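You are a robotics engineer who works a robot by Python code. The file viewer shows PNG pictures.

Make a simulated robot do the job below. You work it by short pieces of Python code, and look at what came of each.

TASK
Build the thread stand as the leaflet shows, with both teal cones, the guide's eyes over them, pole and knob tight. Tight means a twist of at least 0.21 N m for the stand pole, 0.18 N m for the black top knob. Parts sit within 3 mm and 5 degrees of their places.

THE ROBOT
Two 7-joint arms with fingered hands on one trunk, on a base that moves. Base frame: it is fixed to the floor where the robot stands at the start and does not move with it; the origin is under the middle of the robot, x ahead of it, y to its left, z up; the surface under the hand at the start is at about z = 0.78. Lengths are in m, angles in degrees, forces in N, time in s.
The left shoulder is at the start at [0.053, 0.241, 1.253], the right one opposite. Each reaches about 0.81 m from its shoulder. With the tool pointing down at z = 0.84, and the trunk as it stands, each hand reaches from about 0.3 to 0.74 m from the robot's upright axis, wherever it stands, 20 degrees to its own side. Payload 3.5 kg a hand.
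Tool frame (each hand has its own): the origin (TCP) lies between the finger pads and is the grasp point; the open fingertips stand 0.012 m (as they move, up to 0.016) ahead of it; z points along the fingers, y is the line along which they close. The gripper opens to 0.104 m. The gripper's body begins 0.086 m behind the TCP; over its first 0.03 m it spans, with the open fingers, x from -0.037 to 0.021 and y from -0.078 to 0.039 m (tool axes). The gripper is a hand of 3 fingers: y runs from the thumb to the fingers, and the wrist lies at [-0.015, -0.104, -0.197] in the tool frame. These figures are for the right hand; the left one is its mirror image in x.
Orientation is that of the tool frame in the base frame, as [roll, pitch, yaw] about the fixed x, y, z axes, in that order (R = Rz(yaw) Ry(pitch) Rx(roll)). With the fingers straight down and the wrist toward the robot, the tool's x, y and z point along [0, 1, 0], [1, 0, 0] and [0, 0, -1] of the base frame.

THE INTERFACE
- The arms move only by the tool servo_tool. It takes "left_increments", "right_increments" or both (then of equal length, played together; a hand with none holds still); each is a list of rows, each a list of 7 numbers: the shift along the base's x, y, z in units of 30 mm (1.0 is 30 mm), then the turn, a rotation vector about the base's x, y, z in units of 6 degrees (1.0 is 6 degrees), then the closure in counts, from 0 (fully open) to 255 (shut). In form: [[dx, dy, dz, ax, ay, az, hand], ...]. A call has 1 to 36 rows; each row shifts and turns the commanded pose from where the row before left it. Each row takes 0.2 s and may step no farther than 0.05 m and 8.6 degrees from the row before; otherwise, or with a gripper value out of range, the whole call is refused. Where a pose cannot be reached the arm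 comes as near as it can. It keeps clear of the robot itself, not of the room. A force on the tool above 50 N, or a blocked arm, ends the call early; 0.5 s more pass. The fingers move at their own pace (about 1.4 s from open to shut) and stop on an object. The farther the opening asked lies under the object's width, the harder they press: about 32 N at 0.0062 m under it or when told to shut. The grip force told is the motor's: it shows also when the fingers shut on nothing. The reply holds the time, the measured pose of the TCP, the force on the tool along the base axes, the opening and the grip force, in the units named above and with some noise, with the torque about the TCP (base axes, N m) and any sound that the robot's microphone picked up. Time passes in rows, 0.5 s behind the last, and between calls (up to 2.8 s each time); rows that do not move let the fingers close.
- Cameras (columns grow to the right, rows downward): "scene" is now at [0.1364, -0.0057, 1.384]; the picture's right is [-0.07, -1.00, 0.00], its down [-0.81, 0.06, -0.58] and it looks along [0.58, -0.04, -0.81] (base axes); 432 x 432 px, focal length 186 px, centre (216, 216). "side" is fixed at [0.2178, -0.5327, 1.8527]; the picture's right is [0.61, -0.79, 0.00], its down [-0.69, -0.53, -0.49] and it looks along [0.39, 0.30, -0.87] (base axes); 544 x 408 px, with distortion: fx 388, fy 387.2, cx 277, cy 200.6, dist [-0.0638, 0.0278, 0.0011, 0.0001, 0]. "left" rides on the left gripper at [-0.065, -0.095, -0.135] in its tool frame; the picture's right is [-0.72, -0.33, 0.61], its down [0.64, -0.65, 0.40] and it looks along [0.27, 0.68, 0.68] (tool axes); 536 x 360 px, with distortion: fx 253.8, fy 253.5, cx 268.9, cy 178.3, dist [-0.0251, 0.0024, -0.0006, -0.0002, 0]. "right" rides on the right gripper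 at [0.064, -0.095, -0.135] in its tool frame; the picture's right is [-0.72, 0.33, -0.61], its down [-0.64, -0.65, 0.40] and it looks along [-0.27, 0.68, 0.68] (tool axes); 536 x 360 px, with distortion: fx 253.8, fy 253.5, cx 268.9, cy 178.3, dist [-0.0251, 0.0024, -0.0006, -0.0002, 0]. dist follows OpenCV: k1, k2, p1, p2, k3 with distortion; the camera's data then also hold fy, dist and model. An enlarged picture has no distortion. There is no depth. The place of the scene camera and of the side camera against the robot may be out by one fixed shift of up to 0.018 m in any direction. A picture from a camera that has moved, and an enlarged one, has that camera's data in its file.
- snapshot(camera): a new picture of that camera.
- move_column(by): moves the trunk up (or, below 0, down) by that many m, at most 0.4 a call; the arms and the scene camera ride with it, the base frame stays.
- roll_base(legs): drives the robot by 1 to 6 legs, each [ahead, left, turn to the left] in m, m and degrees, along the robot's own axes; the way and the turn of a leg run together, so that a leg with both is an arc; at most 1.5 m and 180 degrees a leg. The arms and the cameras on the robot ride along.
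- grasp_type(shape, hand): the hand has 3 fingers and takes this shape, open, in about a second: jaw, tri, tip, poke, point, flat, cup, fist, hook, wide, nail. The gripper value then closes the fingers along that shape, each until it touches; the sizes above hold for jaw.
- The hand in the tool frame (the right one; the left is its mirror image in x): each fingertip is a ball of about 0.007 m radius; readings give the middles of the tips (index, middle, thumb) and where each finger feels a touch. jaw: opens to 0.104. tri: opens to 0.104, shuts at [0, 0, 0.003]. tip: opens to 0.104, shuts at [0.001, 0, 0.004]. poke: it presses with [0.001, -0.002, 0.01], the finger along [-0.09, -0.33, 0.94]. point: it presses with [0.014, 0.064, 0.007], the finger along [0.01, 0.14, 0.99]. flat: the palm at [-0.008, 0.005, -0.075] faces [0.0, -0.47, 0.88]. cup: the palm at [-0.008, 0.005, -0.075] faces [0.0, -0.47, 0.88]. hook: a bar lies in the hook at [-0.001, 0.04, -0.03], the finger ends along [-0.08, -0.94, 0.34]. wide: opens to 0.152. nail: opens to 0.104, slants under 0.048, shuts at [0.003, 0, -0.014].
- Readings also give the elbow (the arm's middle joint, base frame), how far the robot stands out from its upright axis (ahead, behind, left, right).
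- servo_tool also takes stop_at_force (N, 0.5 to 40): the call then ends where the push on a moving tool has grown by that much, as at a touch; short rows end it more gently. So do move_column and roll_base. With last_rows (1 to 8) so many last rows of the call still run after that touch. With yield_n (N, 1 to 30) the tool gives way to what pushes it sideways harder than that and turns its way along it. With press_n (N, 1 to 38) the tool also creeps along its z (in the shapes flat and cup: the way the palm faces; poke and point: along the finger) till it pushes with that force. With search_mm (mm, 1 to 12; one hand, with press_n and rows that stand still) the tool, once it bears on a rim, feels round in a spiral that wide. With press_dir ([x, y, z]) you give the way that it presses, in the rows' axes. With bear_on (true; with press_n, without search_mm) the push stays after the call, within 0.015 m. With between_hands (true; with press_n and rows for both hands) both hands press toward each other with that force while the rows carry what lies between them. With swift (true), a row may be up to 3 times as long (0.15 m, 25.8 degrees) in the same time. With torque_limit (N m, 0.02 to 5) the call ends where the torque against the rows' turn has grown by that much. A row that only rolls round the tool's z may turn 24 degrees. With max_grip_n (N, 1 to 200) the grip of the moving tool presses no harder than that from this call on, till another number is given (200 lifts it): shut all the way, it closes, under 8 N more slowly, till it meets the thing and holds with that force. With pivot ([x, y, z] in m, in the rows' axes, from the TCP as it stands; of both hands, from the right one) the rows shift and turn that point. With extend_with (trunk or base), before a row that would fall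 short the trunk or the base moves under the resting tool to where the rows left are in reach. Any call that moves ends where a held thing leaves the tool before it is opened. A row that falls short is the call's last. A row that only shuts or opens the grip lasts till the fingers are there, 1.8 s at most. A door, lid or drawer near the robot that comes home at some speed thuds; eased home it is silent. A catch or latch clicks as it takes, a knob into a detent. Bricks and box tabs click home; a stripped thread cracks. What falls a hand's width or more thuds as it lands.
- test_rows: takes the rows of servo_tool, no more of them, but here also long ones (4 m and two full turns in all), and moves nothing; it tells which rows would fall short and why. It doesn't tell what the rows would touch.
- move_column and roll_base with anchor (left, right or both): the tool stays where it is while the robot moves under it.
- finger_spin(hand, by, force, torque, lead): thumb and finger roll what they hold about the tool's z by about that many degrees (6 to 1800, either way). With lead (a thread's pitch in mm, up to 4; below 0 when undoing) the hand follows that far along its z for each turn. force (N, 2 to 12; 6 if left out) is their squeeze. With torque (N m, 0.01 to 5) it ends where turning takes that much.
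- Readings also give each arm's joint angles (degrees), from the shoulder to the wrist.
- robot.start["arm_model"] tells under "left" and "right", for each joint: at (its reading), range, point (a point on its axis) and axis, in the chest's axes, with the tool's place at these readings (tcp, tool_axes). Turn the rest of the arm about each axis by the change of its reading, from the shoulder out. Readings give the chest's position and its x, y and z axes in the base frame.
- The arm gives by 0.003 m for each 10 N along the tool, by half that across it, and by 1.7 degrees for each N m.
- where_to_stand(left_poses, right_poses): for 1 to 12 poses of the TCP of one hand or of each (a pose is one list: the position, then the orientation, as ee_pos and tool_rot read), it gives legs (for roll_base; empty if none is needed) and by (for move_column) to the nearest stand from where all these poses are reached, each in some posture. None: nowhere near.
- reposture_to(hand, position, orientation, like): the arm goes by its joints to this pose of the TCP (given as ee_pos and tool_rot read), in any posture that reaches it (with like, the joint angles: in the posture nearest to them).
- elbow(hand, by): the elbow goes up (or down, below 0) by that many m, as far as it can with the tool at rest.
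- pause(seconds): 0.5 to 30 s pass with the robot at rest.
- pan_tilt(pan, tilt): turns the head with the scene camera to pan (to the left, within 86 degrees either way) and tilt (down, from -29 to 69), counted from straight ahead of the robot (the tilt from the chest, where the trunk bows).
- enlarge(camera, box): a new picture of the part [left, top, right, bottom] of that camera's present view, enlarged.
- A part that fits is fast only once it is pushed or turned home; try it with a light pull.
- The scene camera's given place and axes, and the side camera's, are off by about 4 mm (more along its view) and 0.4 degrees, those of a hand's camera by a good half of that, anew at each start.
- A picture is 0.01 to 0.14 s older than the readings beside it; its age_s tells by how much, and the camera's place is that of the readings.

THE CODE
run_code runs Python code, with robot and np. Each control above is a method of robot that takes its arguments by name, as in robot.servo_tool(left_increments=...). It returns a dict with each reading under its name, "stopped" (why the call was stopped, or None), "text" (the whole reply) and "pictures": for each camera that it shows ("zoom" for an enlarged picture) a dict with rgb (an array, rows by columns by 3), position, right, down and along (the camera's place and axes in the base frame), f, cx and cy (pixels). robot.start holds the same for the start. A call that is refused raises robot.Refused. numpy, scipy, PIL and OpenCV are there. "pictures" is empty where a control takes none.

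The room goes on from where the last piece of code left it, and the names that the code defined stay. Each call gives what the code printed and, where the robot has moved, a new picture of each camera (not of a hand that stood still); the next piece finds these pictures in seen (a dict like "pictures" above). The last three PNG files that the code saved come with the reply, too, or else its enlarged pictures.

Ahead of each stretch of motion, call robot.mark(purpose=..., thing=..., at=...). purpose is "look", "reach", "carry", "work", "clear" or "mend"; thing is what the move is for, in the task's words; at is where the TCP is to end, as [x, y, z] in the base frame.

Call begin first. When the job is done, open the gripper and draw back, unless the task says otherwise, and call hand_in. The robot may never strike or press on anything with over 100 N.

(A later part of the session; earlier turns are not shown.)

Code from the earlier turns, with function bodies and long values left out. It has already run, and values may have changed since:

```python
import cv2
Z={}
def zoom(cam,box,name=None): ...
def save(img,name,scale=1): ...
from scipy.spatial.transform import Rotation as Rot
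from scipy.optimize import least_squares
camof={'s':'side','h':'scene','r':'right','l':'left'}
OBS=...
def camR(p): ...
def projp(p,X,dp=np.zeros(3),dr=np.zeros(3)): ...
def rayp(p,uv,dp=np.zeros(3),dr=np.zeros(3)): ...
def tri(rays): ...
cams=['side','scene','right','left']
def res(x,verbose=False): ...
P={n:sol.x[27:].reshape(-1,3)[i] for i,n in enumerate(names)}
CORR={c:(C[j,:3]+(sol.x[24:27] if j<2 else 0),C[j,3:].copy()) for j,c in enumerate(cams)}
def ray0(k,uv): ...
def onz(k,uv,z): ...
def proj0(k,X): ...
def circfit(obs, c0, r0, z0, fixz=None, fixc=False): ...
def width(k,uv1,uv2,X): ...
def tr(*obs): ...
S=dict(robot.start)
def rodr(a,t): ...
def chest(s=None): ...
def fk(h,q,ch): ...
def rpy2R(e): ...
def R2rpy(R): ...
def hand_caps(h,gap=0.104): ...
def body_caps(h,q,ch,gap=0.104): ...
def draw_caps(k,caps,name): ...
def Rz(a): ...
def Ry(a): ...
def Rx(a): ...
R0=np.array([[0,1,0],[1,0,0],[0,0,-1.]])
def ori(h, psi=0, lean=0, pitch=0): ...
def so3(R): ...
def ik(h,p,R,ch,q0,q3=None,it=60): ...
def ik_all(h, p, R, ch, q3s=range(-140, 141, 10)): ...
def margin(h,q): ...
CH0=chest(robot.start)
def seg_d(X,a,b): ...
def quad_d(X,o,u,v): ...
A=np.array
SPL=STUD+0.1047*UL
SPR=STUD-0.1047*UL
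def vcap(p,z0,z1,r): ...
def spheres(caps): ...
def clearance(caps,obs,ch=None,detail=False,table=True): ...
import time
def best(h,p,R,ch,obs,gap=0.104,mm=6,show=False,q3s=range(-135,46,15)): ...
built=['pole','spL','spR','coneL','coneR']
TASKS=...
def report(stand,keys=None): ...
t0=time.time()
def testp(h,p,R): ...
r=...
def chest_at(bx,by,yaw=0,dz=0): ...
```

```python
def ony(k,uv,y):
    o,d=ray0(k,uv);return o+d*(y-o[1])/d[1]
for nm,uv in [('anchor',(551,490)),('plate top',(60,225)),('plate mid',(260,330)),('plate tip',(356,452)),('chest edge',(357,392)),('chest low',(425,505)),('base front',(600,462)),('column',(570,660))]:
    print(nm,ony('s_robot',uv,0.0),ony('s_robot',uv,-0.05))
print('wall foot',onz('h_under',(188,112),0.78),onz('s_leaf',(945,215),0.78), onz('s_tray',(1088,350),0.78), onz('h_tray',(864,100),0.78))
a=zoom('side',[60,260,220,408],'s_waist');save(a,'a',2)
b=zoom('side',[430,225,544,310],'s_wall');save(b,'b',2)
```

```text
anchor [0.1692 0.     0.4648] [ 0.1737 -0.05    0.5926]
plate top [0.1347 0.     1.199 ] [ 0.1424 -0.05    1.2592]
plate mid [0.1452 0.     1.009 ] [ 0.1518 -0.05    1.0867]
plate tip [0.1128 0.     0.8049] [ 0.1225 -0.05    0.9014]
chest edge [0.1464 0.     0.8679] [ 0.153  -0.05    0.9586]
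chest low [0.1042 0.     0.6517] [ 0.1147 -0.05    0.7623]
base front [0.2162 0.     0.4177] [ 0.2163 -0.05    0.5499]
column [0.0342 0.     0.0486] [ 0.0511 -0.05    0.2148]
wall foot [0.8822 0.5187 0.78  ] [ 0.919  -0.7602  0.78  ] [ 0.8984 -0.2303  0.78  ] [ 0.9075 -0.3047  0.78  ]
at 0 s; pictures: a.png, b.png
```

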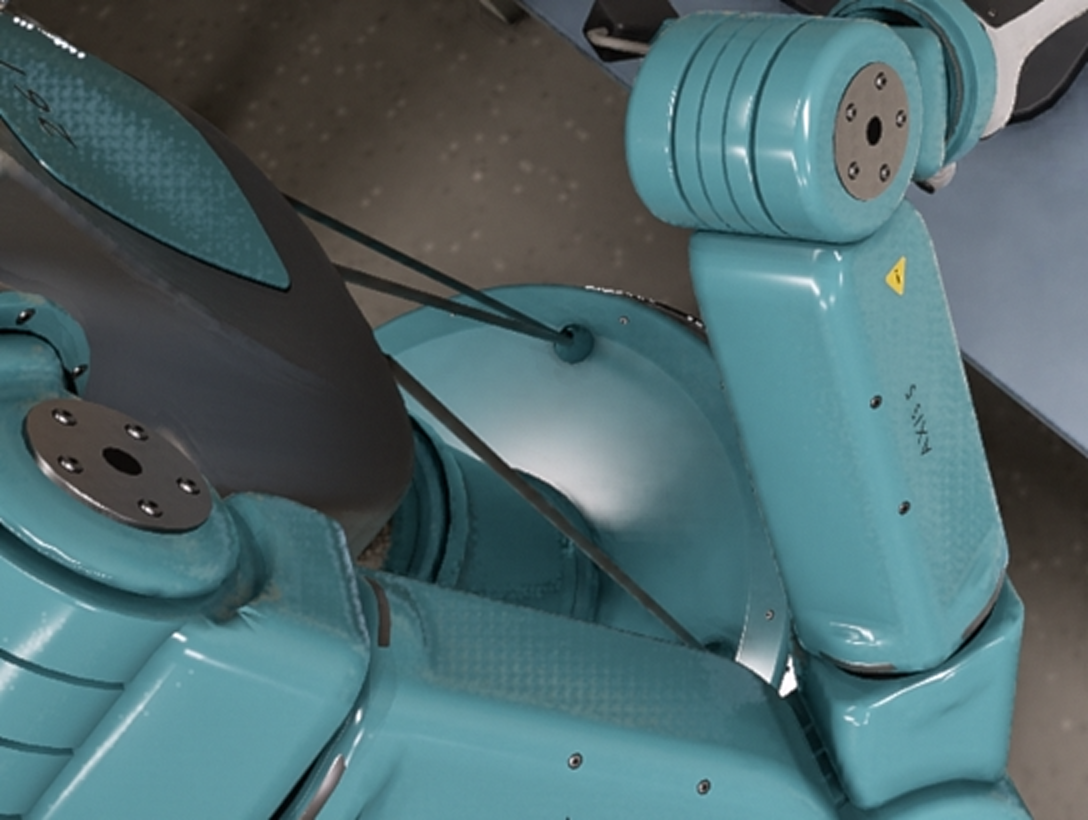

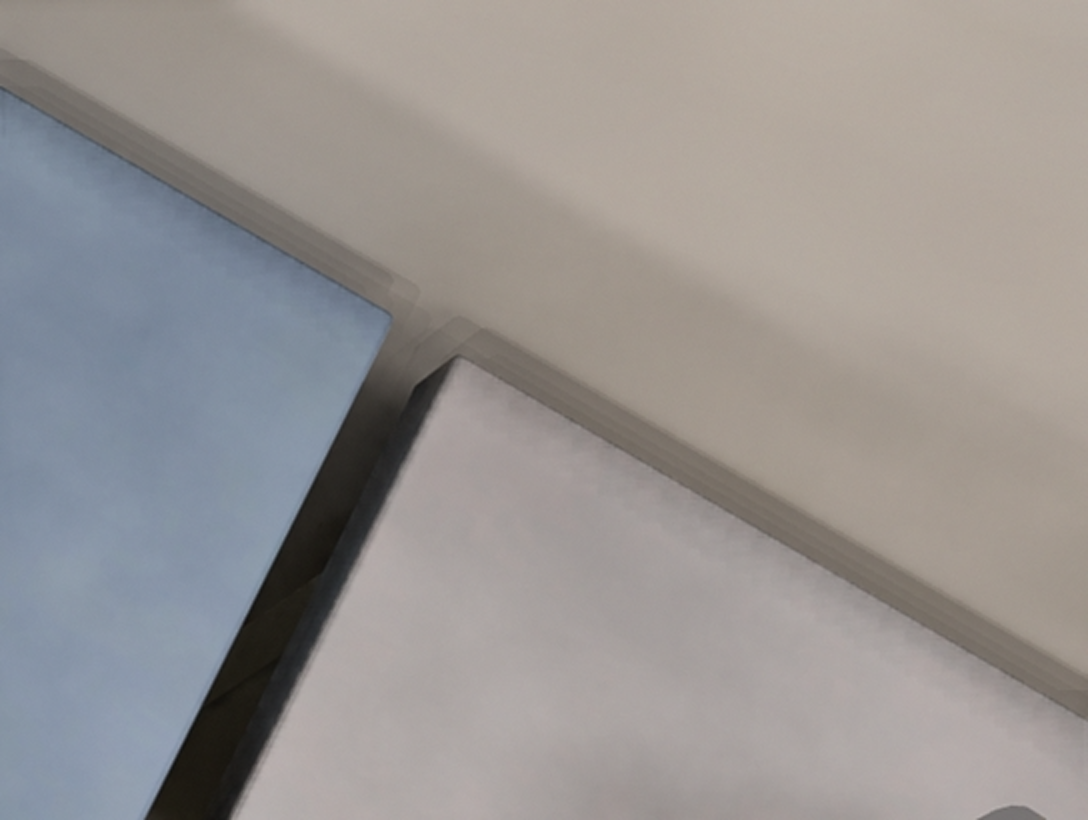

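```python
TASKS.update({
 'feltL_l0':('left',[0.792,0.022,0.802],range(-60,31,30),0,0,built,0.1),
 'feltR_l0':('left',[0.795,-0.127,0.802],range(-60,31,30),0,0,built,0.1),
 'spL_l0':('left',[SPL[0],SPL[1],0.89],range(-60,61,30),0,0,['pole','spR'],0.1),
 'coneL_l':('left',[0.6885,0.2543,0.865],range(-60,61,30),0,0,['pole'],0.08),
 'guide_l':('left',[0.4834,0.2606,0.804],[8],0,0,['pole'],0.04),
})
for st in [(0.04,-0.185,-30,0),(0.06,-0.17,-25,-0.03),(0.05,-0.14,-30,-0.03)]:
    report(st,['trayL_l','trayR_l','feltL_l','feltR_l','feltL_l0','feltR_l0','spL_l','spR_l','spR_ln','spL_l0','spR_l0','coneL_l'])
for st in [(0.11,-0.2,30,0.05),(0.09,-0.25,35,0.05),(0.08,-0.27,45,0.05)]:
    report(st,['plug1_r','plug2_r','knob_r','coneR_r','spL_r0','spR_r0','spL_l0','guide_l'])
```

```text
STAND (0.04, -0.185, -30, 0)
   trayL_l  -60:60(table/th1) -30:60(table/th1) 0:60(table/th1) 30:60(table/th1)
   trayR_l  -60:60(table/th1) -30:60(table/th1) 0:59(pole/cam) 30:15(pole/wrist)
   feltL_l  0:18(wall/mid1) 30:27(wall/idx1)
   feltR_l  0:19(wall/mid1) 30:29(wall/idx1)
   feltL_l0  -30:21(wall/mid1) 0:18(wall/mid1) 30:22(wall/idx1)
   feltR_l0  -30:22(wall/mid1) 0:20(wall/mid1) 30:13(pole/upper)
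   spL_l  -90:15(pole/mid2) -60:25(pole/idx2) -30:61(pole/idx2)
   spR_l  0:12(pole/fore) 15:30(pole/backM) 30:32(pole/backM) 45:-4(pole/elbow) 60:8(leafF/th2)
   spR_ln  -45:10(leafF/idx1) -30:16(leafF/idx1) -15:16(leafF/backI) 0:19(leafF/backI) 15:20(leafF/backI) 30:18(leafF/backI) 45:-7(leafF/cam)
   spL_l0  -60:30(pole/idx1)
   spR_l0  -30:17(pole/fore) -15:35(pole/flange) 0:45(self/elbow) 15:29(pole/fore) 30:5(pole/fore)
   coneL_l  -30:121(table/th1) 0:119(wall/mid1) 30:121(table/th1) 60:121(table/th1)
STAND (0.06, -0.17, -25, -0.03)
   trayL_l  -60:60(table/th1) -30:60(table/th1) 0:60(table/th1) 30:60(table/th1)
   trayR_l  -90:60(table/th1) -60:60(table/th1) -30:60(table/th1) 0:59(pole/cam) 30:15(pole/wrist)
   feltL_l  0:18(wall/mid1) 30:27(wall/idx1)
   feltR_l  0:19(wall/mid1) 30:29(wall/idx1)
   feltL_l0  -30:21(wall/mid1) 0:18(wall/mid1) 30:22(wall/idx1)
   feltR_l0  -30:22(wall/mid1) 0:20(wall/mid1) 30:24(wall/idx1)
   spL_l  -90:15(pole/mid2) -60:25(pole/idx2) -30:61(pole/idx2)
   spR_l  0:12(pole/flange) 15:30(pole/backM) 30:21(self/elbow) 45:9(pole/elbow) 60:8(leafF/th2)
   spR_ln  -45:10(leafF/idx1) -30:16(leafF/idx1) -15:16(leafF/backI) 0:19(leafF/backI) 15:20(leafF/backI) 30:18(leafF/backI) 45:-7(leafF/cam)
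   spL_l0 
   spR_l0  -30:17(pole/flange) -15:35(pole/flange) 0:18(pole/fore) 15:40(pole/fore) 30:10(pole/fore)
   coneL_l  -60:121(table/th1) -30:121(table/th1) 0:119(wall/mid1) 30:121(table/th1) 60:121(table/th1)
STAND (0.05, -0.14, -30, -0.03)
   trayL_l  -60:60(table/th1) -30:60(table/th1) 0:60(table/th1) 30:60(table/th1)
   trayR_l  -90:60(table/th1) -60:60(table/th1) -30:60(table/th1) 0:59(pole/cam) 30:15(pole/wrist)
   feltL_l  0:18(wall/mid1) 30:27(wall/idx1)
   feltR_l  0:19(wall/mid1) 30:29(wall/idx1)
   feltL_l0  -30:21(wall/mid1) 0:18(wall/mid1) 30:22(wall/idx1)
   feltR_l0  -30:22(wall/mid1) 0:20(wall/mid1) 30:24(wall/idx1)
   spL_l  -90:15(pole/mid2) -60:25(pole/idx2)
   spR_l  0:12(pole/flange) 15:30(pole/backM) 30:32(pole/backM) 45:11(pole/elbow) 60:8(leafF/th2)
   spR_ln  -45:10(leafF/idx1) -30:16(leafF/idx1) -15:16(leafF/backI) 0:19(leafF/backI) 15:20(leafF/backI) 30:18(leafF/backI) 45:-7(leafF/cam)
   spL_l0 
   spR_l0  -30:17(pole/flange) -15:23(self/elbow) 0:18(pole/fore) 15:39(pole/fore) 30:11(pole/fore)
   coneL_l  -60:121(table/th1) -30:121(table/th1) 0:119(wall/mid1) 30:121(table/th1) 60:121(table/th1)
STAND (0.11, -0.2, 30, 0.05)
   plug1_r  -90:49(leafB/fore) -60:12(leafB/fore) -30:-19(leafB/wrist) 0:-24(leafB/wrist) 30:-30(leafB/cam) 60:-17(leafB/cam) 90:26(leafB/cam) 120:48(leafB/elbow)
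   plug2_r  -90:66(leafB/fore) -60:35(leafB/fore) -30:9(leafB/fore) 0:1(leafB/fore) 30:0(leafB/cam) 60:15(leafB/cam) 90:36(leafB/elbow)
   knob_r  -90:47(leafB/fore) -60:18(leafB/fore) -30:-11(leafB/fore) 0:-18(leafB/wrist) 30:-26(leafB/cam) 60:-11(leafB/cam) 90:32(leafB/cam)
   coneR_r  -90:49(leafB/fore) -60:8(leafB/wrist) -30:-19(leafB/wrist) 0:-23(leafB/wrist) 30:-25(leafB/cam) 60:-22(leafB/cam)
   spL_r0  -30:11(pole/elbow) 0:34(self/elbow) 30:31(pole/flange) 60:-10(pole/wrist)
   spR_r0  -30:6(self/fore) 0:43(self/wrist) 60:42(leafF/th2) 90:16(leafF/flange)
   spL_l0  -60:30(pole/idx1) -30:57(pole/idx1) 0:72(pole/backI) 30:29(pole/cam) 60:-18(pole/cam)
   guide_l  8:60(table/th1)
STAND (0.09, -0.25, 35, 0.05)
   plug1_r  -90:48(leafB/fore) -60:12(leafB/fore) -30:-19(leafB/wrist) 0:-24(leafB/wrist) 30:-30(leafB/cam) 60:-17(leafB/cam) 90:26(leafB/cam) 120:50(leafB/elbow)
   plug2_r  -90:65(leafB/fore) -60:37(leafB/fore) -30:11(leafB/fore) 0:4(leafB/fore) 30:0(leafB/cam) 60:15(leafB/cam) 90:41(leafB/elbow)
   knob_r  -90:40(leafB/fore) -60:17(leafB/fore) -30:-11(leafB/fore) 0:-18(leafB/wrist) 30:-26(leafB/cam) 60:-11(leafB/cam) 90:30(leafB/elbow)
   coneR_r  -90:51(leafB/fore) -60:8(leafB/wrist) -30:-19(leafB/wrist) 0:-23(leafB/wrist) 30:-25(leafB/cam) 60:-22(leafB/cam) 90:22(leafB/cam)
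   spL_r0  -30:54(pole/mid1) 0:45(pole/fore) 30:31(pole/fore) 60:-10(pole/wrist)
   spR_r0  0:47(leafF/backM) 30:54(leafF/th2) 60:42(leafF/th2) 90:16(leafF/flange)
   spL_l0  -60:30(pole/idx1) -30:57(pole/idx1) 0:72(pole/backI) 30:29(pole/cam) 60:-18(pole/cam)
   guide_l  8:60(table/th1)
STAND (0.08, -0.27, 45, 0.05)
   plug1_r  -90:54(leafB/fore) -60:12(leafB/wrist) -30:-19(leafB/wrist) 0:-24(leafB/wrist) 30:-30(leafB/cam) 60:-17(leafB/cam) 90:26(leafB/cam) 120:60(leafB/idx1)
   plug2_r  -90:69(table/th1) -60:41(leafB/fore) -30:13(leafB/wrist) 0:7(leafB/fore) 30:0(leafB/cam) 60:15(leafB/cam) 90:45(leafB/elbow)
   knob_r  -90:53(table/th1) -60:24(leafB/fore) -30:-9(leafB/wrist) 0:-18(leafB/wrist) 30:-26(leafB/cam) 60:-11(leafB/cam) 90:32(leafB/cam) 120:44(leafB/elbow)
   coneR_r  -90:53(leafB/wrist) -60:8(leafB/wrist) -30:-19(leafB/wrist) 0:-23(leafB/wrist) 30:-25(leafB/cam) 60:-21(leafB/cam) 90:22(leafB/cam)
   spL_r0  -30:54(pole/mid1) 0:47(self/elbow) 30:31(pole/flange) 60:-10(pole/wrist)
   spR_r0  -30:-22(self/elbow) 0:47(leafF/backM) 30:54(leafF/th2) 60:42(leafF/th2) 90:16(leafF/flange)
   spL_l0  -60:30(pole/idx1) -30:57(pole/idx1) 0:72(pole/backI) 30:29(pole/cam) 60:-18(pole/cam)
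   guide_l
at 0 s; pictures: none, as the robot has not moved
```

```python
from scipy.interpolate import CubicSpline, PchipInterpolator
from scipy.spatial.transform import Slerp
LOG=[]
def upd(r,quiet=False):
    global S
    for k,v in r.items():
        if k not in('pictures',): S[k]=v
    LOG.append({k:v for k,v in r.items() if k!='pictures'})
    if r.get('stopped'): print('STOPPED:',r['stopped'])
    return r
def pose(h): return A(S[h+'_ee_pos'],float),rpy2R(S[h+'_tool_rot'])
def show(h,extra=True):
    print(h,'p',S[h+'_ee_pos'],'rot',S[h+'_tool_rot'],'F',S[h+'_contact_force'],'T',S[h+'_ft_torque'],'gap',S[h+'_finger_gap'],'grip',S[h+'_grasp_force'])
    if extra: print('   q',S[h+'_joint angles'],'elbow',S[h+'_elbow'],'tips',S[h+'_fingertips'],'chest',S['chest position'],'t',S['t'])
GR={'left':0,'right':0}
def cnt(gap,full=0.104): return float(np.clip(255*(1-gap/full),0,255))
def path(h,wps,v=0.035,w=6.5,n=None,start=None,nmin=3):
    # wps: list of (p,R,closure or None); returns dense poses, one per row, eased at both ends
    p0,Rs=start or pose(h);ps=[A(p0,float)];Rr=[Rs];gs=[GR[h]]
    for p,R,g in wps:
        ps.append(A(p,float));Rr.append(Rr[-1] if R is None else R);gs.append(gs[-1] if g is None else g)
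    ps=A(ps);d=[max(np.linalg.norm(ps[i+1]-ps[i])/v,np.degrees(np.linalg.norm(so3(Rr[i+1]@Rr[i].T)))/w,1e-3) for i in range(len(ps)-1)]
    s=np.r_[0,np.cumsum(d)];N=n or max(nmin,int(np.ceil(s[-1]+2)))
    wt=np.minimum(np.minimum(np.arange(N)+0.7,np.arange(N)[::-1]+0.5)/2.2,1);u=np.cumsum(wt)/wt.sum()*s[-1]
    u=np.minimum(u,s[-1])
    pp=PchipInterpolator(s,ps)(u) if len(ps)>2 else ps[0]+(ps[1]-ps[0])*(u/s[-1])[:,None]
    RR=Slerp(s,Rot.from_matrix(A(Rr)))(u).as_matrix();gg=np.interp(u,s,gs)
    return [(A(p0),Rs,gs[0])]+list(zip(pp,RR,gg))
def rows(P_):
    return [[float(x) for x in np.r_[(b[0]-a[0])/0.03,np.degrees(so3(b[1]@a[1].T))/6,np.clip(b[2],0,255)]] for a,b in zip(P_[:-1],P_[1:])]
def check(h,P_,obs,gap=0.104,q0=None,ch=None,held=None,verbose=False):
    q=A(q0 if q0 is not None else S[h+'_joint angles'],float);ch=ch or chest();worst=[]
    for i,(p,R,g) in enumerate(P_[1:]):
        q,ok=ik(h,p,R,ch,q)
        caps=body_caps(h,q,ch,gap)
        if held: caps=caps+[('held',R@A(a)+p,R@A(b)+p,r) for a,b,r in held]
        cl=clearance(caps,obs,ch)
        worst.append((cl,i,ok))
        if verbose: print(i,p.round(3),ok,cl,q.round(0),fk(h,q,ch)[2][3].round(3))
    w=min(worst);print('rows',len(P_)-1,'min clearance',w,'ik fails',[i for c,i,ok in worst if not ok],'end q',q.round(0),'elbow',fk(h,q,ch)[2][3].round(3))
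    return q
def test(**kw):
    r=robot.test_rows(**{h+'_increments':rows(P_) for h,P_ in kw.items()});print(r['text'].split('\n')[0]);return r
def go(left=None,right=None,hold=0,**kw):
    a={}
    for h,P_ in (('left',left),('right',right)):
        if P_ is not None:
            a[h+'_increments']=rows(P_)+[[0,0,0,0,0,0,float(P_[-1][2])]]*hold;GR[h]=float(P_[-1][2])
    r=upd(robot.servo_tool(**a,**kw))
    for h in ('left','right'):
        if h+'_increments' in a: show(h)
    known=set(robot.start.keys())
    for k in r:
        if k not in known: print('  *',k,':',r[k])
    return r
def step(h,d=(0,0,0),rv=(0,0,0),g=None,n=1,hold=0,**kw):
    g=GR[h] if g is None else g
    P_=[(A(d,float)*i/n,Rot.from_rotvec(np.radians(rv)*i/n).as_matrix(),g) for i in range(n+1)]
    return go(**{h:P_},hold=hold,**kw)
def mark(purpose,thing,at): robot.mark(purpose=purpose,thing=thing,at=[round(float(x),4) for x in at])
r=robot.snapshot(camera='left');print(r.keys(),r['text'])
for i in range(4):
    p=robot.snapshot(camera='left')['pictures']['left'];print(p['position'],p['along'],p['right'])
print('bar bottom',[ (z,onz('h_arm',(754,420),z)) for z in (0.797,0.799,0.801)],P['armNR'])
print('rail top',tr(('s_arm',(473,617)),('h_arm',(556,559))))
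print('guide bottom',[ (z,onz('h_arm',(665,260),z)) for z in (0.795,0.797,0.799)],P['gNR'])
BARC=(P['spRtop']+P['spLtop'])/2;print(BARC)
Pl=path('left',[([0.41,0.205,1.0],ori('left',8),cnt(0.07)),([0.404,0.2203,0.875],ori('left',8),cnt(0.052))],v=0.04)
check('left',Pl,['sp0L','sp0R','coneL'],0.07,verbose=True);test(left=Pl)
```

```text
dict_keys(['stopped', 'text', 'taken', 'pictures']) taken
[ 0.3832 -0.0469  1.3452] [ 0.684   0.2688 -0.6782] [-0.325  -0.72   -0.6132]
[ 0.3832 -0.0469  1.3452] [ 0.684   0.2688 -0.6782] [-0.325  -0.72   -0.6132]
[ 0.3832 -0.0469  1.3452] [ 0.684   0.2688 -0.6782] [-0.325  -0.72   -0.6132]
[ 0.3832 -0.0469  1.3452] [ 0.684   0.2688 -0.6782] [-0.325  -0.72   -0.6132]
bar bottom [(0.797, array([0.4071, 0.0969, 0.797 ])), (0.799, array([0.4061, 0.0965, 0.799 ])), (0.801, array([0.4052, 0.0961, 0.801 ]))] [0.4066 0.0933 0.8101]
rail top [0.3534 0.1772 0.7912]
guide bottom [(0.795, array([0.4926, 0.1435, 0.795 ])), (0.797, array([0.4914, 0.1429, 0.797 ])), (0.799, array([0.4902, 0.1424, 0.799 ]))] [0.4913 0.1414 0.8045]
[0.4041 0.2203 0.9275]
0 [0.475 0.029 1.204] True (0.181, 'self', 'fore') [  94.   13.  -59.  104.   55. -115.   73.] [0.354 0.285 1.26 ]
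1 [0.465 0.057 1.187] True (0.17, 'self', 'fore') [  92.   19.  -60.  112.   57. -115.   76.] [0.348 0.315 1.248]
2 [0.453 0.091 1.163] True (0.154, 'self', 'wrist') [  87.   26.  -59.  120.   57. -115.   77.] [0.336 0.349 1.229]
3 [0.441 0.121 1.137] True (0.139, 'self', 'wrist') [  83.   32.  -59.  126.   55. -114.   78.] [0.319 0.381 1.211]
4 [0.432 0.147 1.109] True (0.13, 'self', 'wrist') [  78.   39.  -59.  132.   53. -111.   79.] [0.298 0.41  1.195]
5 [0.423 0.17  1.08 ] True (0.127, 'self', 'wrist') [  74.   45.  -60.  136.   50. -108.   79.] [0.276 0.434 1.18 ]
6 [0.417 0.187 1.05 ] True (0.129, 'self', 'wrist') [  69.   49.  -62.  138.   45. -103.   79.] [0.253 0.453 1.169]
7 [0.412 0.2   1.019] True (0.116, 'sp0R', 'th2') [ 64.  53. -65. 139.  40. -99.  80.] [0.233 0.465 1.158]
8 [0.409 0.208 0.986] True (0.101, 'sp0R', 'idx2') [ 59.  55. -68. 138.  34. -95.  81.] [0.218 0.473 1.148]
9 [0.406 0.214 0.95 ] True (0.093, 'sp0R', 'idx2') [ 55.  57. -71. 136.  27. -89.  82.] [0.204 0.477 1.138]
10 [0.405 0.219 0.912] True (0.093, 'sp0L', 'mid2') [ 50.  57. -74. 133.  21. -84.  83.] [0.193 0.478 1.126]
11 [0.404 0.22  0.884] True (0.08, 'sp0L', 'backM') [ 48.  56. -76. 130.  17. -81.  84.] [0.188 0.475 1.117]
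12 [0.404 0.22  0.875] True (0.077, 'sp0L', 'backM') [ 47.  56. -76. 128.  16. -79.  84.] [0.187 0.474 1.113]
rows 13 min clearance ((0.077, 'sp0L', 'backM'), 12, True) ik fails [] end q [ 47.  56. -76. 128.  16. -79.  84.] elbow [0.187 0.474 1.113]
every row is in reach
at 0 s; pictures: scene, side
```

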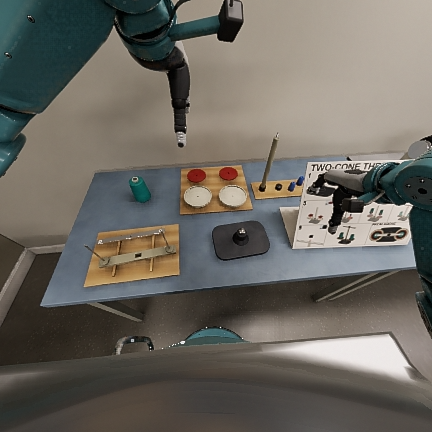

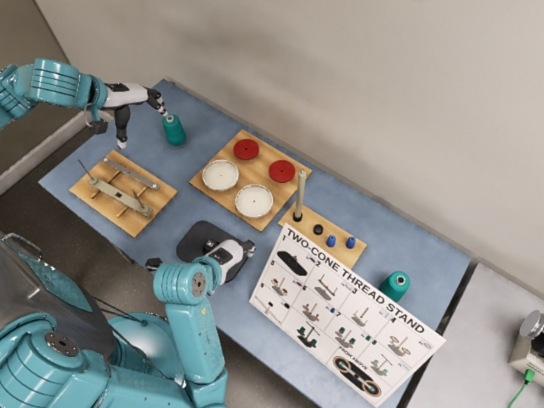

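```python
mark('reach','cross arm with the two spindles',[0.404,0.2203,0.808])
r=go(left=Pl)
print(r['text'])
a=zoom('left',[150,120,420,360],'l_bar1');save(a,'a',2)
```

```text
left p [0.405, 0.2205, 0.8757] rot [179.8, -0.3, 98.0] F [0.9, 0.5, -0.9] T [0.01, 0.03, 0.01] gap 0.0507 grip 0.1
   q [66.2, 56.0, -98.1, 128.0, 18.3, -76.2, 94.9] elbow [0.2184, 0.4729, 1.1556] tips [[-0.0065, 0.0318, 0.004], [0.0109, 0.0332, 0.0039], [0.0001, -0.0326, 0.0032]] chest [0.0341, -0.0001, 1.2552] t 3.1
  * left joints allow a turn about the tool's z of : [60.0, -90.0]
t: 3.1
left_ee_pos: [0.405, 0.2205, 0.8757]
left_tool_rot: [179.8, -0.3, 98.0]
left_contact_force: [0.9, 0.5, -0.9]
left_ft_torque: [0.01, 0.03, 0.01]
left_finger_gap: 0.0507
left_grasp_force: 0.1
left_shape: jaw
left_fingertips: [[-0.0065, 0.0318, 0.004], [0.0109, 0.0332, 0.0039], [0.0001, -0.0326, 0.0032]]
left_joint angles: [66.2, 56.0, -98.1, 128.0, 18.3, -76.2, 94.9]
left_elbow: [0.2184, 0.4729, 1.1556]
right_ee_pos: [0.3845, -0.2902, 1.0445]
right_tool_rot: [180.0, -0.1, 89.9]
right_contact_force: [0.4, 0.1, -0.2]
right_ft_torque: [0.03, -0.02, 0.01]
right_finger_gap: 0.1035
right_grasp_force: 0.1
right_shape: jaw
right_fingertips: [[0.0063, 0.0578, 0.0033], [-0.0108, 0.0593, 0.0041], [0.0002, -0.0587, 0.0021]]
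right_joint angles: [19.9, 39.8, 1.4, 143.8, 40.1, -110.9, 32.7]
right_elbow: [0.1413, -0.4367, 1.0358]
left joints allow a turn about the tool's z of: [60.0, -90.0]
trunk travel left (down, up): [-0.349, 0.405]
robot x, y, heading: [0.0056, -0.001, -0.1]
stands out: [0.471, 0.24, 0.539, 0.508]
chest position: [0.0341, -0.0001, 1.2552]
chest axes: [[0.9958, 0.0, -0.0914], [0.0, 1.0, 0.0], [0.0914, 0.0, 0.9958]]
head pan, tilt: [-3.9, 54.4]
at 3 s; pictures: scene, left, side, a.png
```

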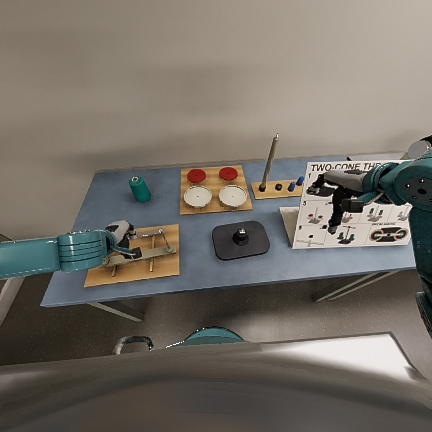

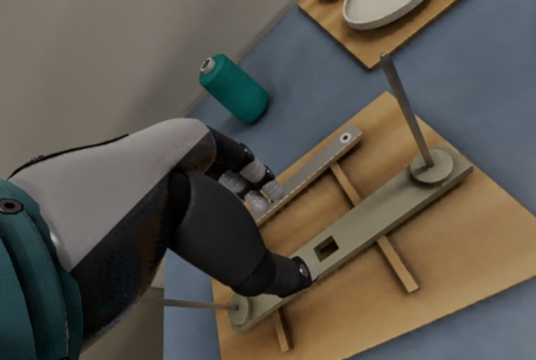

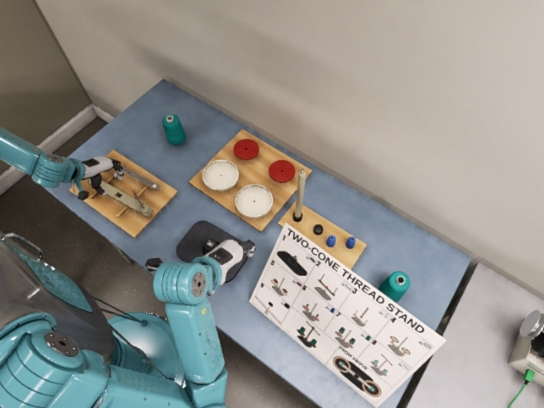

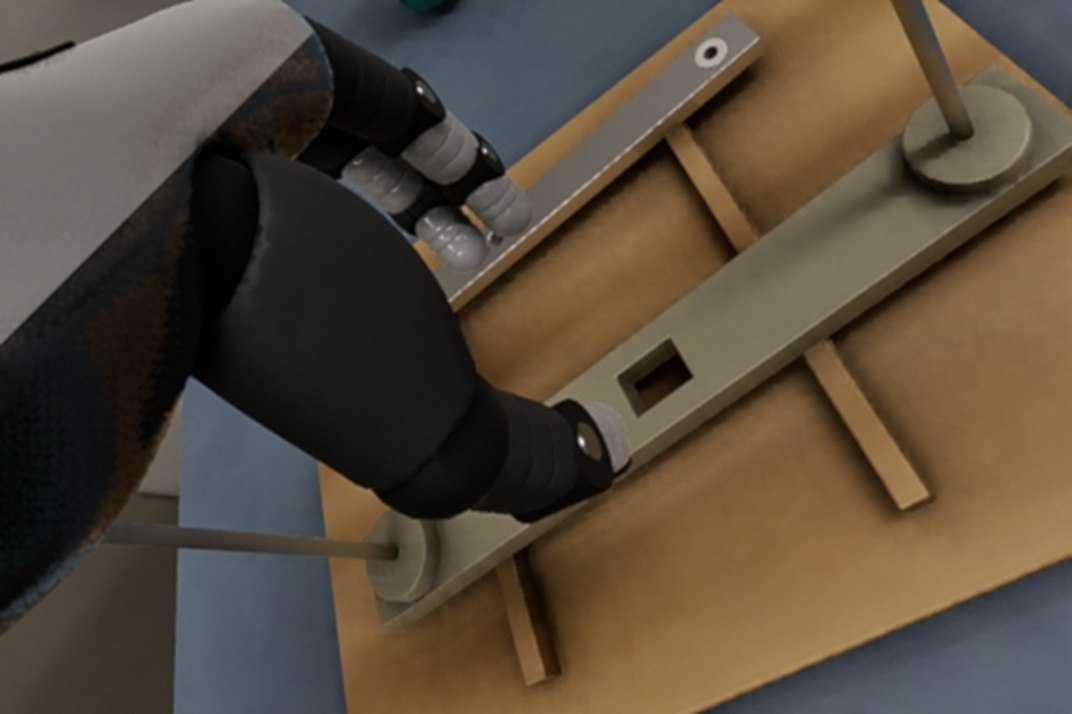

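```python
POSEID={k:0 for k in Z};POSEID['l_bar1']=1
def zoom(cam,box,name=None):
    r=robot.enlarge(camera=cam,box=[int(b) for b in box])
    p=r['pictures']['zoom'];p['cam']=cam;p['S']=dict(S)
    if name: Z[name]=p;POSEID[name]=len(LOG)
    return p
a=zoom('left',[280,215,375,278],'l_bar2');save(a,'a',2)
b=zoom('left',[320,0,480,107],'l_bar3');save(b,'b',2)
c=zoom('left',[160,40,300,134],'l_bar4');save(c,'c',2)
print(len(LOG))
```

```text
1
at 3 s; pictures: a.png, b.png, c.png
```

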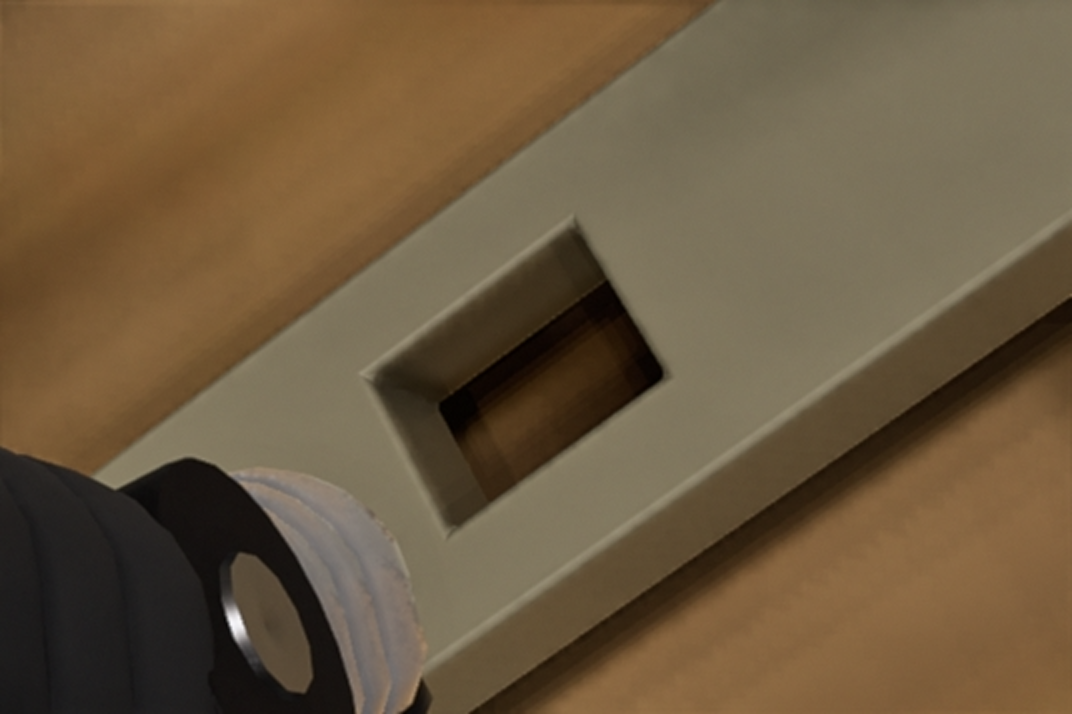

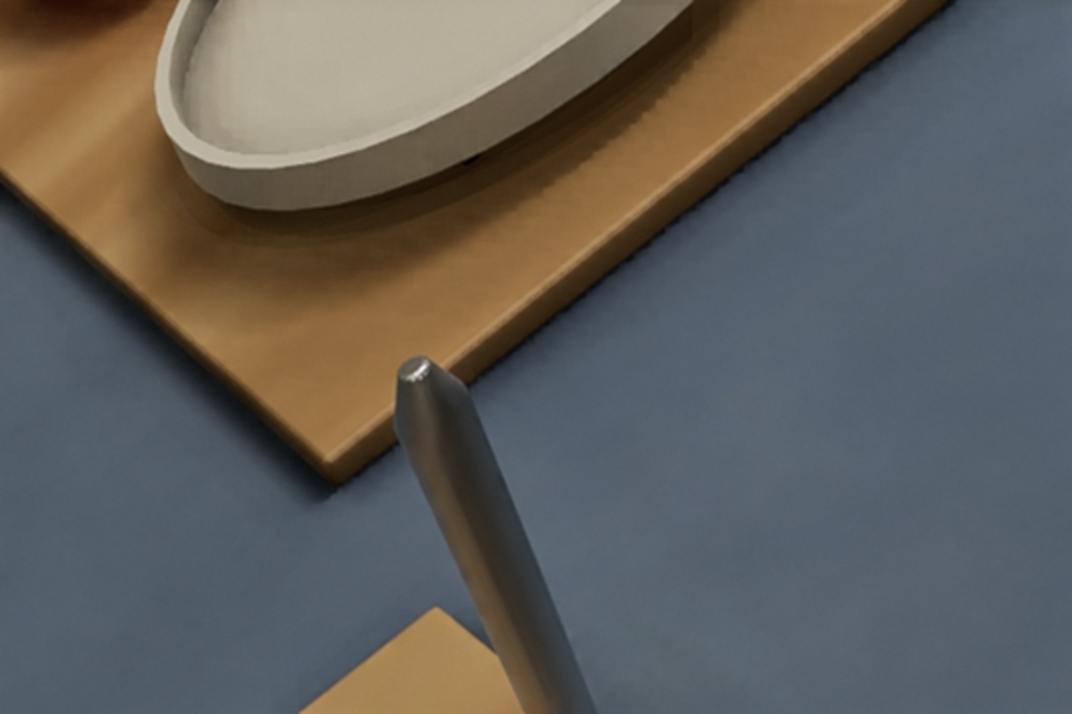

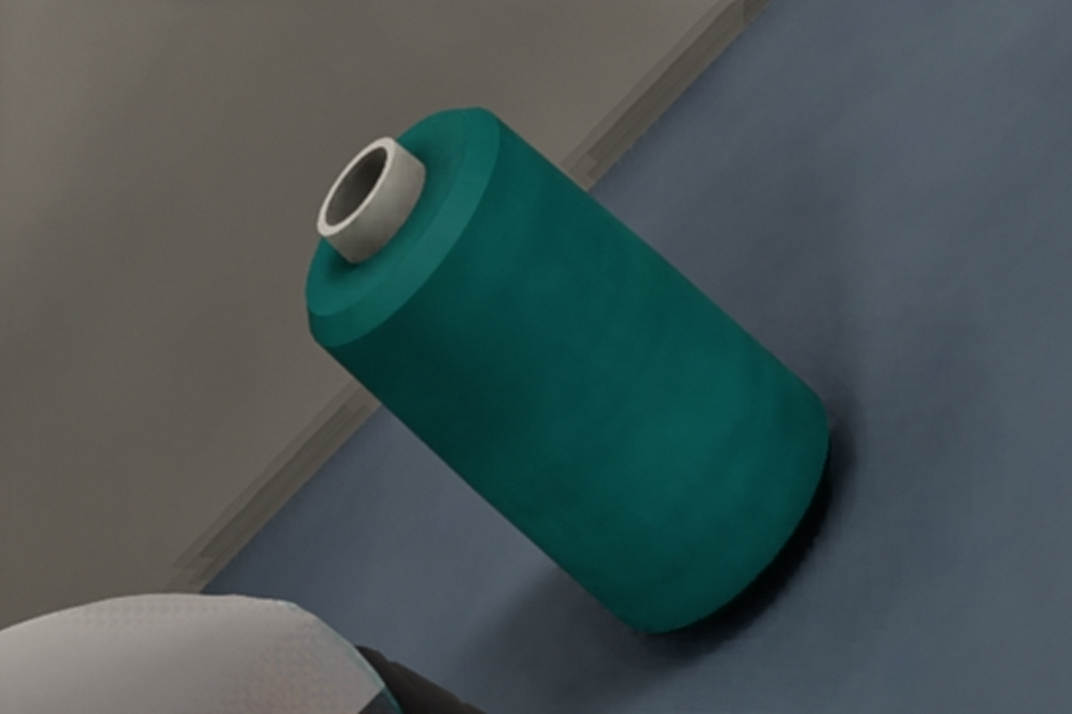

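```python
def add(n,**kw): OBS.setdefault(n,{}).update(kw)
add('ahFL',l_bar2=(366,375));add('ahFR',l_bar2=(574,217));add('ahNR',l_bar2=(669,378));add('ahNL',l_bar2=(451,535))
add('spRtop',l_bar3=(415,369));add('b1NL',l_bar3=(330,463));add('b2FR',l_bar3=(437,607));add('coneL',l_bar4=(357,186))
add('spRbot',l_bar1=(961,131));add('spLbot',l_bar1=(391,551));add('gR',l_bar1=(711,52));add('armFR',l_bar1=(993,63));add('gFR',l_bar1=(731,12));add('gNR',l_bar1=(760,36))
GROUPS=[['b1FR','b1FL','b1NL','b1NR','b2FR','b2NR','b2NL','b2FL','b3NL','b3FL'],['trayL','trayR'],['feltL','feltR'],['gC','gR','gL'],['spRtop','spLtop'],['ahFL','ahFR','ahNR','ahNL'],['keyFL','keyNL','keyNR','keyFR']]
MOUNT={c:np.zeros(6) for c in cams};PN={}
def pkey(k):
    c=camof[k[0]]
    if c=='side': return None
    return (c,tuple(np.round(Z[k]['position'],4)))
def corr(k,mount=None,pn=None):
    mount=mount or MOUNT;pn=PN if pn is None else pn
    c=camof[k[0]];m=mount[c]+pn.get(pkey(k),np.zeros(6))
    return camR(Z[k])@m[:3],m[3:]
def ray0(k,uv): return rayp(Z[k],np.array(uv)/2,*corr(k))
def proj0(k,X): return 2*projp(Z[k],X,*corr(k))
from scipy.sparse import lil_matrix
PSIG={'left':(0.0004,0.08),'right':(0.0004,0.08),'scene':(0.0003,0.05)}
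def BA(show=None,thr=1.2):
    names=[n for n in OBS if len(OBS[n])>=2]
    keys=sorted({pkey(k) for n in names for k in OBS[n]}-{None})
    X0=A([P[n] if n in P else tri([ray0(k,v) for k,v in OBS[n].items()]) for n in names])
    pics={}
    for i,n in enumerate(names):
        for k,v in OBS[n].items(): pics.setdefault(k,[]).append((i,v))
    PR={k:camR(Z[k]) for k in pics};PI={k:A([i for i,v in pics[k]]) for k in pics};PV={k:A([v for i,v in pics[k]])/2 for k in pics}
    nk=len(keys);o1=27;o2=27+6*nk;PK={k:(keys.index(pkey(k)) if pkey(k) else None) for k in pics}
    Rs,Rh=camR(Z['s_arm']),camR(Z['h_arm'])
    def res(x,verbose=False):
        M=x[:24].reshape(4,6);sh=x[24:27];N=x[o1:o2].reshape(-1,6);X=x[o2:].reshape(-1,3);r=[]
        for k in pics:
            m=M[cams.index(camof[k[0]])]+(N[PK[k]] if PK[k] is not None else 0);p=Z[k]
            q=(X[PI[k]]-(p['position']+PR[k]@m[:3]))@(PR[k]@Rot.from_rotvec(m[3:]).as_matrix())
            e=np.c_[p['f']*q[:,0]/q[:,2]+p['cx'],p['f']*q[:,1]/q[:,2]+p['cy']]-PV[k]
            sg=np.hypot(0.55,0.00015*p['f']/q[:,2])[:,None]
            r.append((e/sg).ravel())
            if verbose:
                for j,i in enumerate(PI[k]):
                    if np.linalg.norm(e[j]/sg[j])>2*thr: print('  res',names[i],k,e[j].round(1))
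        r+=[(Rs@M[0,:3]-sh)/0.003,(Rh@M[1,:3]-sh)/0.003,M[2:,:3].ravel()/0.0015,M[:2,3:].ravel()/np.radians(0.3),M[2:,3:].ravel()/np.radians(0.16),sh/0.009]
        for j,kk in enumerate(keys): s=PSIG[kk[0]];r+=[N[j,:3]/s[0],N[j,3:]/np.radians(s[1])]
        for grp in GROUPS:
            zz=A([X[names.index(g),2] for g in grp if g in names]);r.append((zz-zz.mean())/0.0003)
        return np.concatenate(r)
    x0=np.r_[np.concatenate([MOUNT[c] for c in cams]),[-0.0025,-0.012,0.0024],np.concatenate([PN.get(k,np.zeros(6)) for k in keys]),X0.ravel()]
    s=least_squares(res,x0,loss='soft_l1',x_scale=0.001,max_nfev=30)
    res(s.x,True)
    for j,c in enumerate(cams): MOUNT[c]=s.x[:24].reshape(4,6)[j];print(c,(MOUNT[c][:3]*1000).round(1),np.degrees(MOUNT[c][3:]).round(2))
    for j,k in enumerate(keys): PN[k]=s.x[o1:o2].reshape(-1,6)[j]
    for i,n in enumerate(names): P[n]=s.x[o2:].reshape(-1,3)[i]
    for n in show or []: print(n,P[n])
for c in cams:
    k={'side':'s_arm','scene':'h_arm','right':'r_base','left':'l_base'}[c]
    MOUNT[c]=np.r_[camR(Z[k]).T@CORR[c][0],CORR[c][1]]
t0=time.time()
BA(['ahFL','ahFR','ahNR','ahNL','spRtop','spLtop','spRbot','spLbot','stud','keyFL','keyNL','keyNR','keyFR','b1NL','gC','poletop'])
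print(time.time()-t0,{k:(v[:3]*1000).round(2) for k,v in PN.items()})
HC=np.mean([P[n] for n in ['ahFL','ahFR','ahNR','ahNL']],0);print('hole',HC)
o,d=ray0('l_bar2',(440,404));t=((P['ahFL'][:2]-o[:2])@d[:2])/(d[:2]@d[:2]);print('hole bottom',o+t*d)
```

```text
res armNR h_arm [ 1.4 -0.1]
side [ 8.2  5.5 -7.1] [0.01 0.45 0.03]
scene [14.5  1.2 -8.3] [0.15 0.14 0.24]
right [-0.5  1.7  0.1] [-0.07 -0.06  0.06]
left [-2.6 -0.3  0.3] [-0.18 -0.22  0.17]
ahFL [0.4106 0.2339 0.8072]
ahFR [0.4137 0.2128 0.8073]
ahNR [0.3992 0.2109 0.8072]
ahNL [0.3963 0.2319 0.8072]
spRtop [0.4199 0.1183 0.9263]
spLtop [0.3908 0.3268 0.9263]
spRbot [0.42   0.1187 0.8149]
spLbot [0.3908 0.3265 0.8164]
stud [ 0.4521 -0.1329  0.857 ]
keyFL [ 0.4572 -0.1228  0.8426]
keyNL [ 0.445  -0.1239  0.8423]
keyNR [ 0.4472 -0.1428  0.8425]
keyFR [ 0.4592 -0.1418  0.8425]
b1NL [0.5844 0.0935 0.7832]
gC [0.4854 0.2633 0.8034]
poletop [ 0.6934 -0.266   1.0528]
6.042402029037476 {('left', (np.float64(0.3197), np.float64(0.1432), np.float64(1.0085))): array([ 0.08,  0.04, -0.12]), ('left', (np.float64(0.3832), np.float64(-0.0469), np.float64(1.3452))): array([-0.19, -0.06,  0.15]), ('right', (np.float64(0.2898), np.float64(-0.2259), np.float64(1.1779))): array([-0.04,  0.08,  0.01]), ('scene', (np.float64(0.1364), np.float64(-0.0057), np.float64(1.384))): array([ 0.02,  0.01, -0.02])}
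hole [0.405  0.2224 0.8072]
hole bottom [0.4107 0.2339 0.7951]
at 3 s; pictures: none, as the robot has not moved
```

```python
def ann(k,pts=(),circles=(),name='a',col=(255,255,0)):
    img=cv2.resize(Z[k]['rgb'],None,fx=2,fy=2,interpolation=cv2.INTER_CUBIC).copy()
    for X in pts:
        u=proj0(k,A(X))-0.5;cv2.drawMarker(img,tuple(int(round(v)) for v in u),col,cv2.MARKER_CROSS,9,1)
    for c in circles:
        if len(c)==2: # sphere
            X,r=c;d=np.linalg.norm(A(X)-Z[k]['position']);n=(A(X)-Z[k]['position'])/d
        else: X,r,n=c
        n=A(n,float);e1=np.cross(n,[0.3,0.5,0.81]);e1/=np.linalg.norm(e1);e2=np.cross(n,e1)
        t=np.linspace(0,2*np.pi,49)[:,None];uv=proj0(k,A(X)+r*(np.cos(t)*e1+np.sin(t)*e2))-0.5
        for u in uv: cv2.circle(img,tuple(int(round(v*8)) for v in u),6,col,-1,cv2.LINE_AA,3)
    save(img,name)
def tipsW(h,s=None):
    s=s or S;return [A(s[h+'_ee_pos'])+rpy2R(s[h+'_tool_rot'])@A(t) for t in s[h+'_fingertips']]
def boxat(cam,X,half):
    p=robot.snapshot(camera=cam)['pictures'][cam]
    m=MOUNT[cam];R=camR(p);q=(A(X)-p['position']-R@m[:3])@(R@Rot.from_rotvec(m[3:]).as_matrix());x,y=q[0]/q[2],q[1]/q[2]
    if 'dist' in p: r2=x*x+y*y;k=1+p['dist'][0]*r2+p['dist'][1]*r2*r2;x*=k;y*=k
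    u,v=p['f']*x+p['cx'],p['f']*y+p['cy'];H,W=p['rgb'].shape[:2]
    hw=max(half*p['f']/q[2]*W/H,W/12);hw=min(hw,W/2);hh=hw*H/W
    u=np.clip(u,hw,W-hw);v=np.clip(v,hh,H-hh)
    return [u-hw,v-hh,u+hw,v+hh]
def look(cam,X,half,name):
    p=zoom(cam,boxat(cam,X,half),name);return p
T=tipsW('left')
look('left',(T[0]+T[1])/2,0.02,'l_tips');ann('l_tips',T,[(t,0.007) for t in T],'a')
look('side',A(S['left_ee_pos']),0.04,'s_tips');ann('s_tips',T,[(t,0.007) for t in T],'b')
look('scene',A(S['left_ee_pos']),0.04,'h_tips');ann('h_tips',T,[(t,0.007) for t in T],'c')
```

```text
at 3 s; pictures: a.png, b.png, c.png
```

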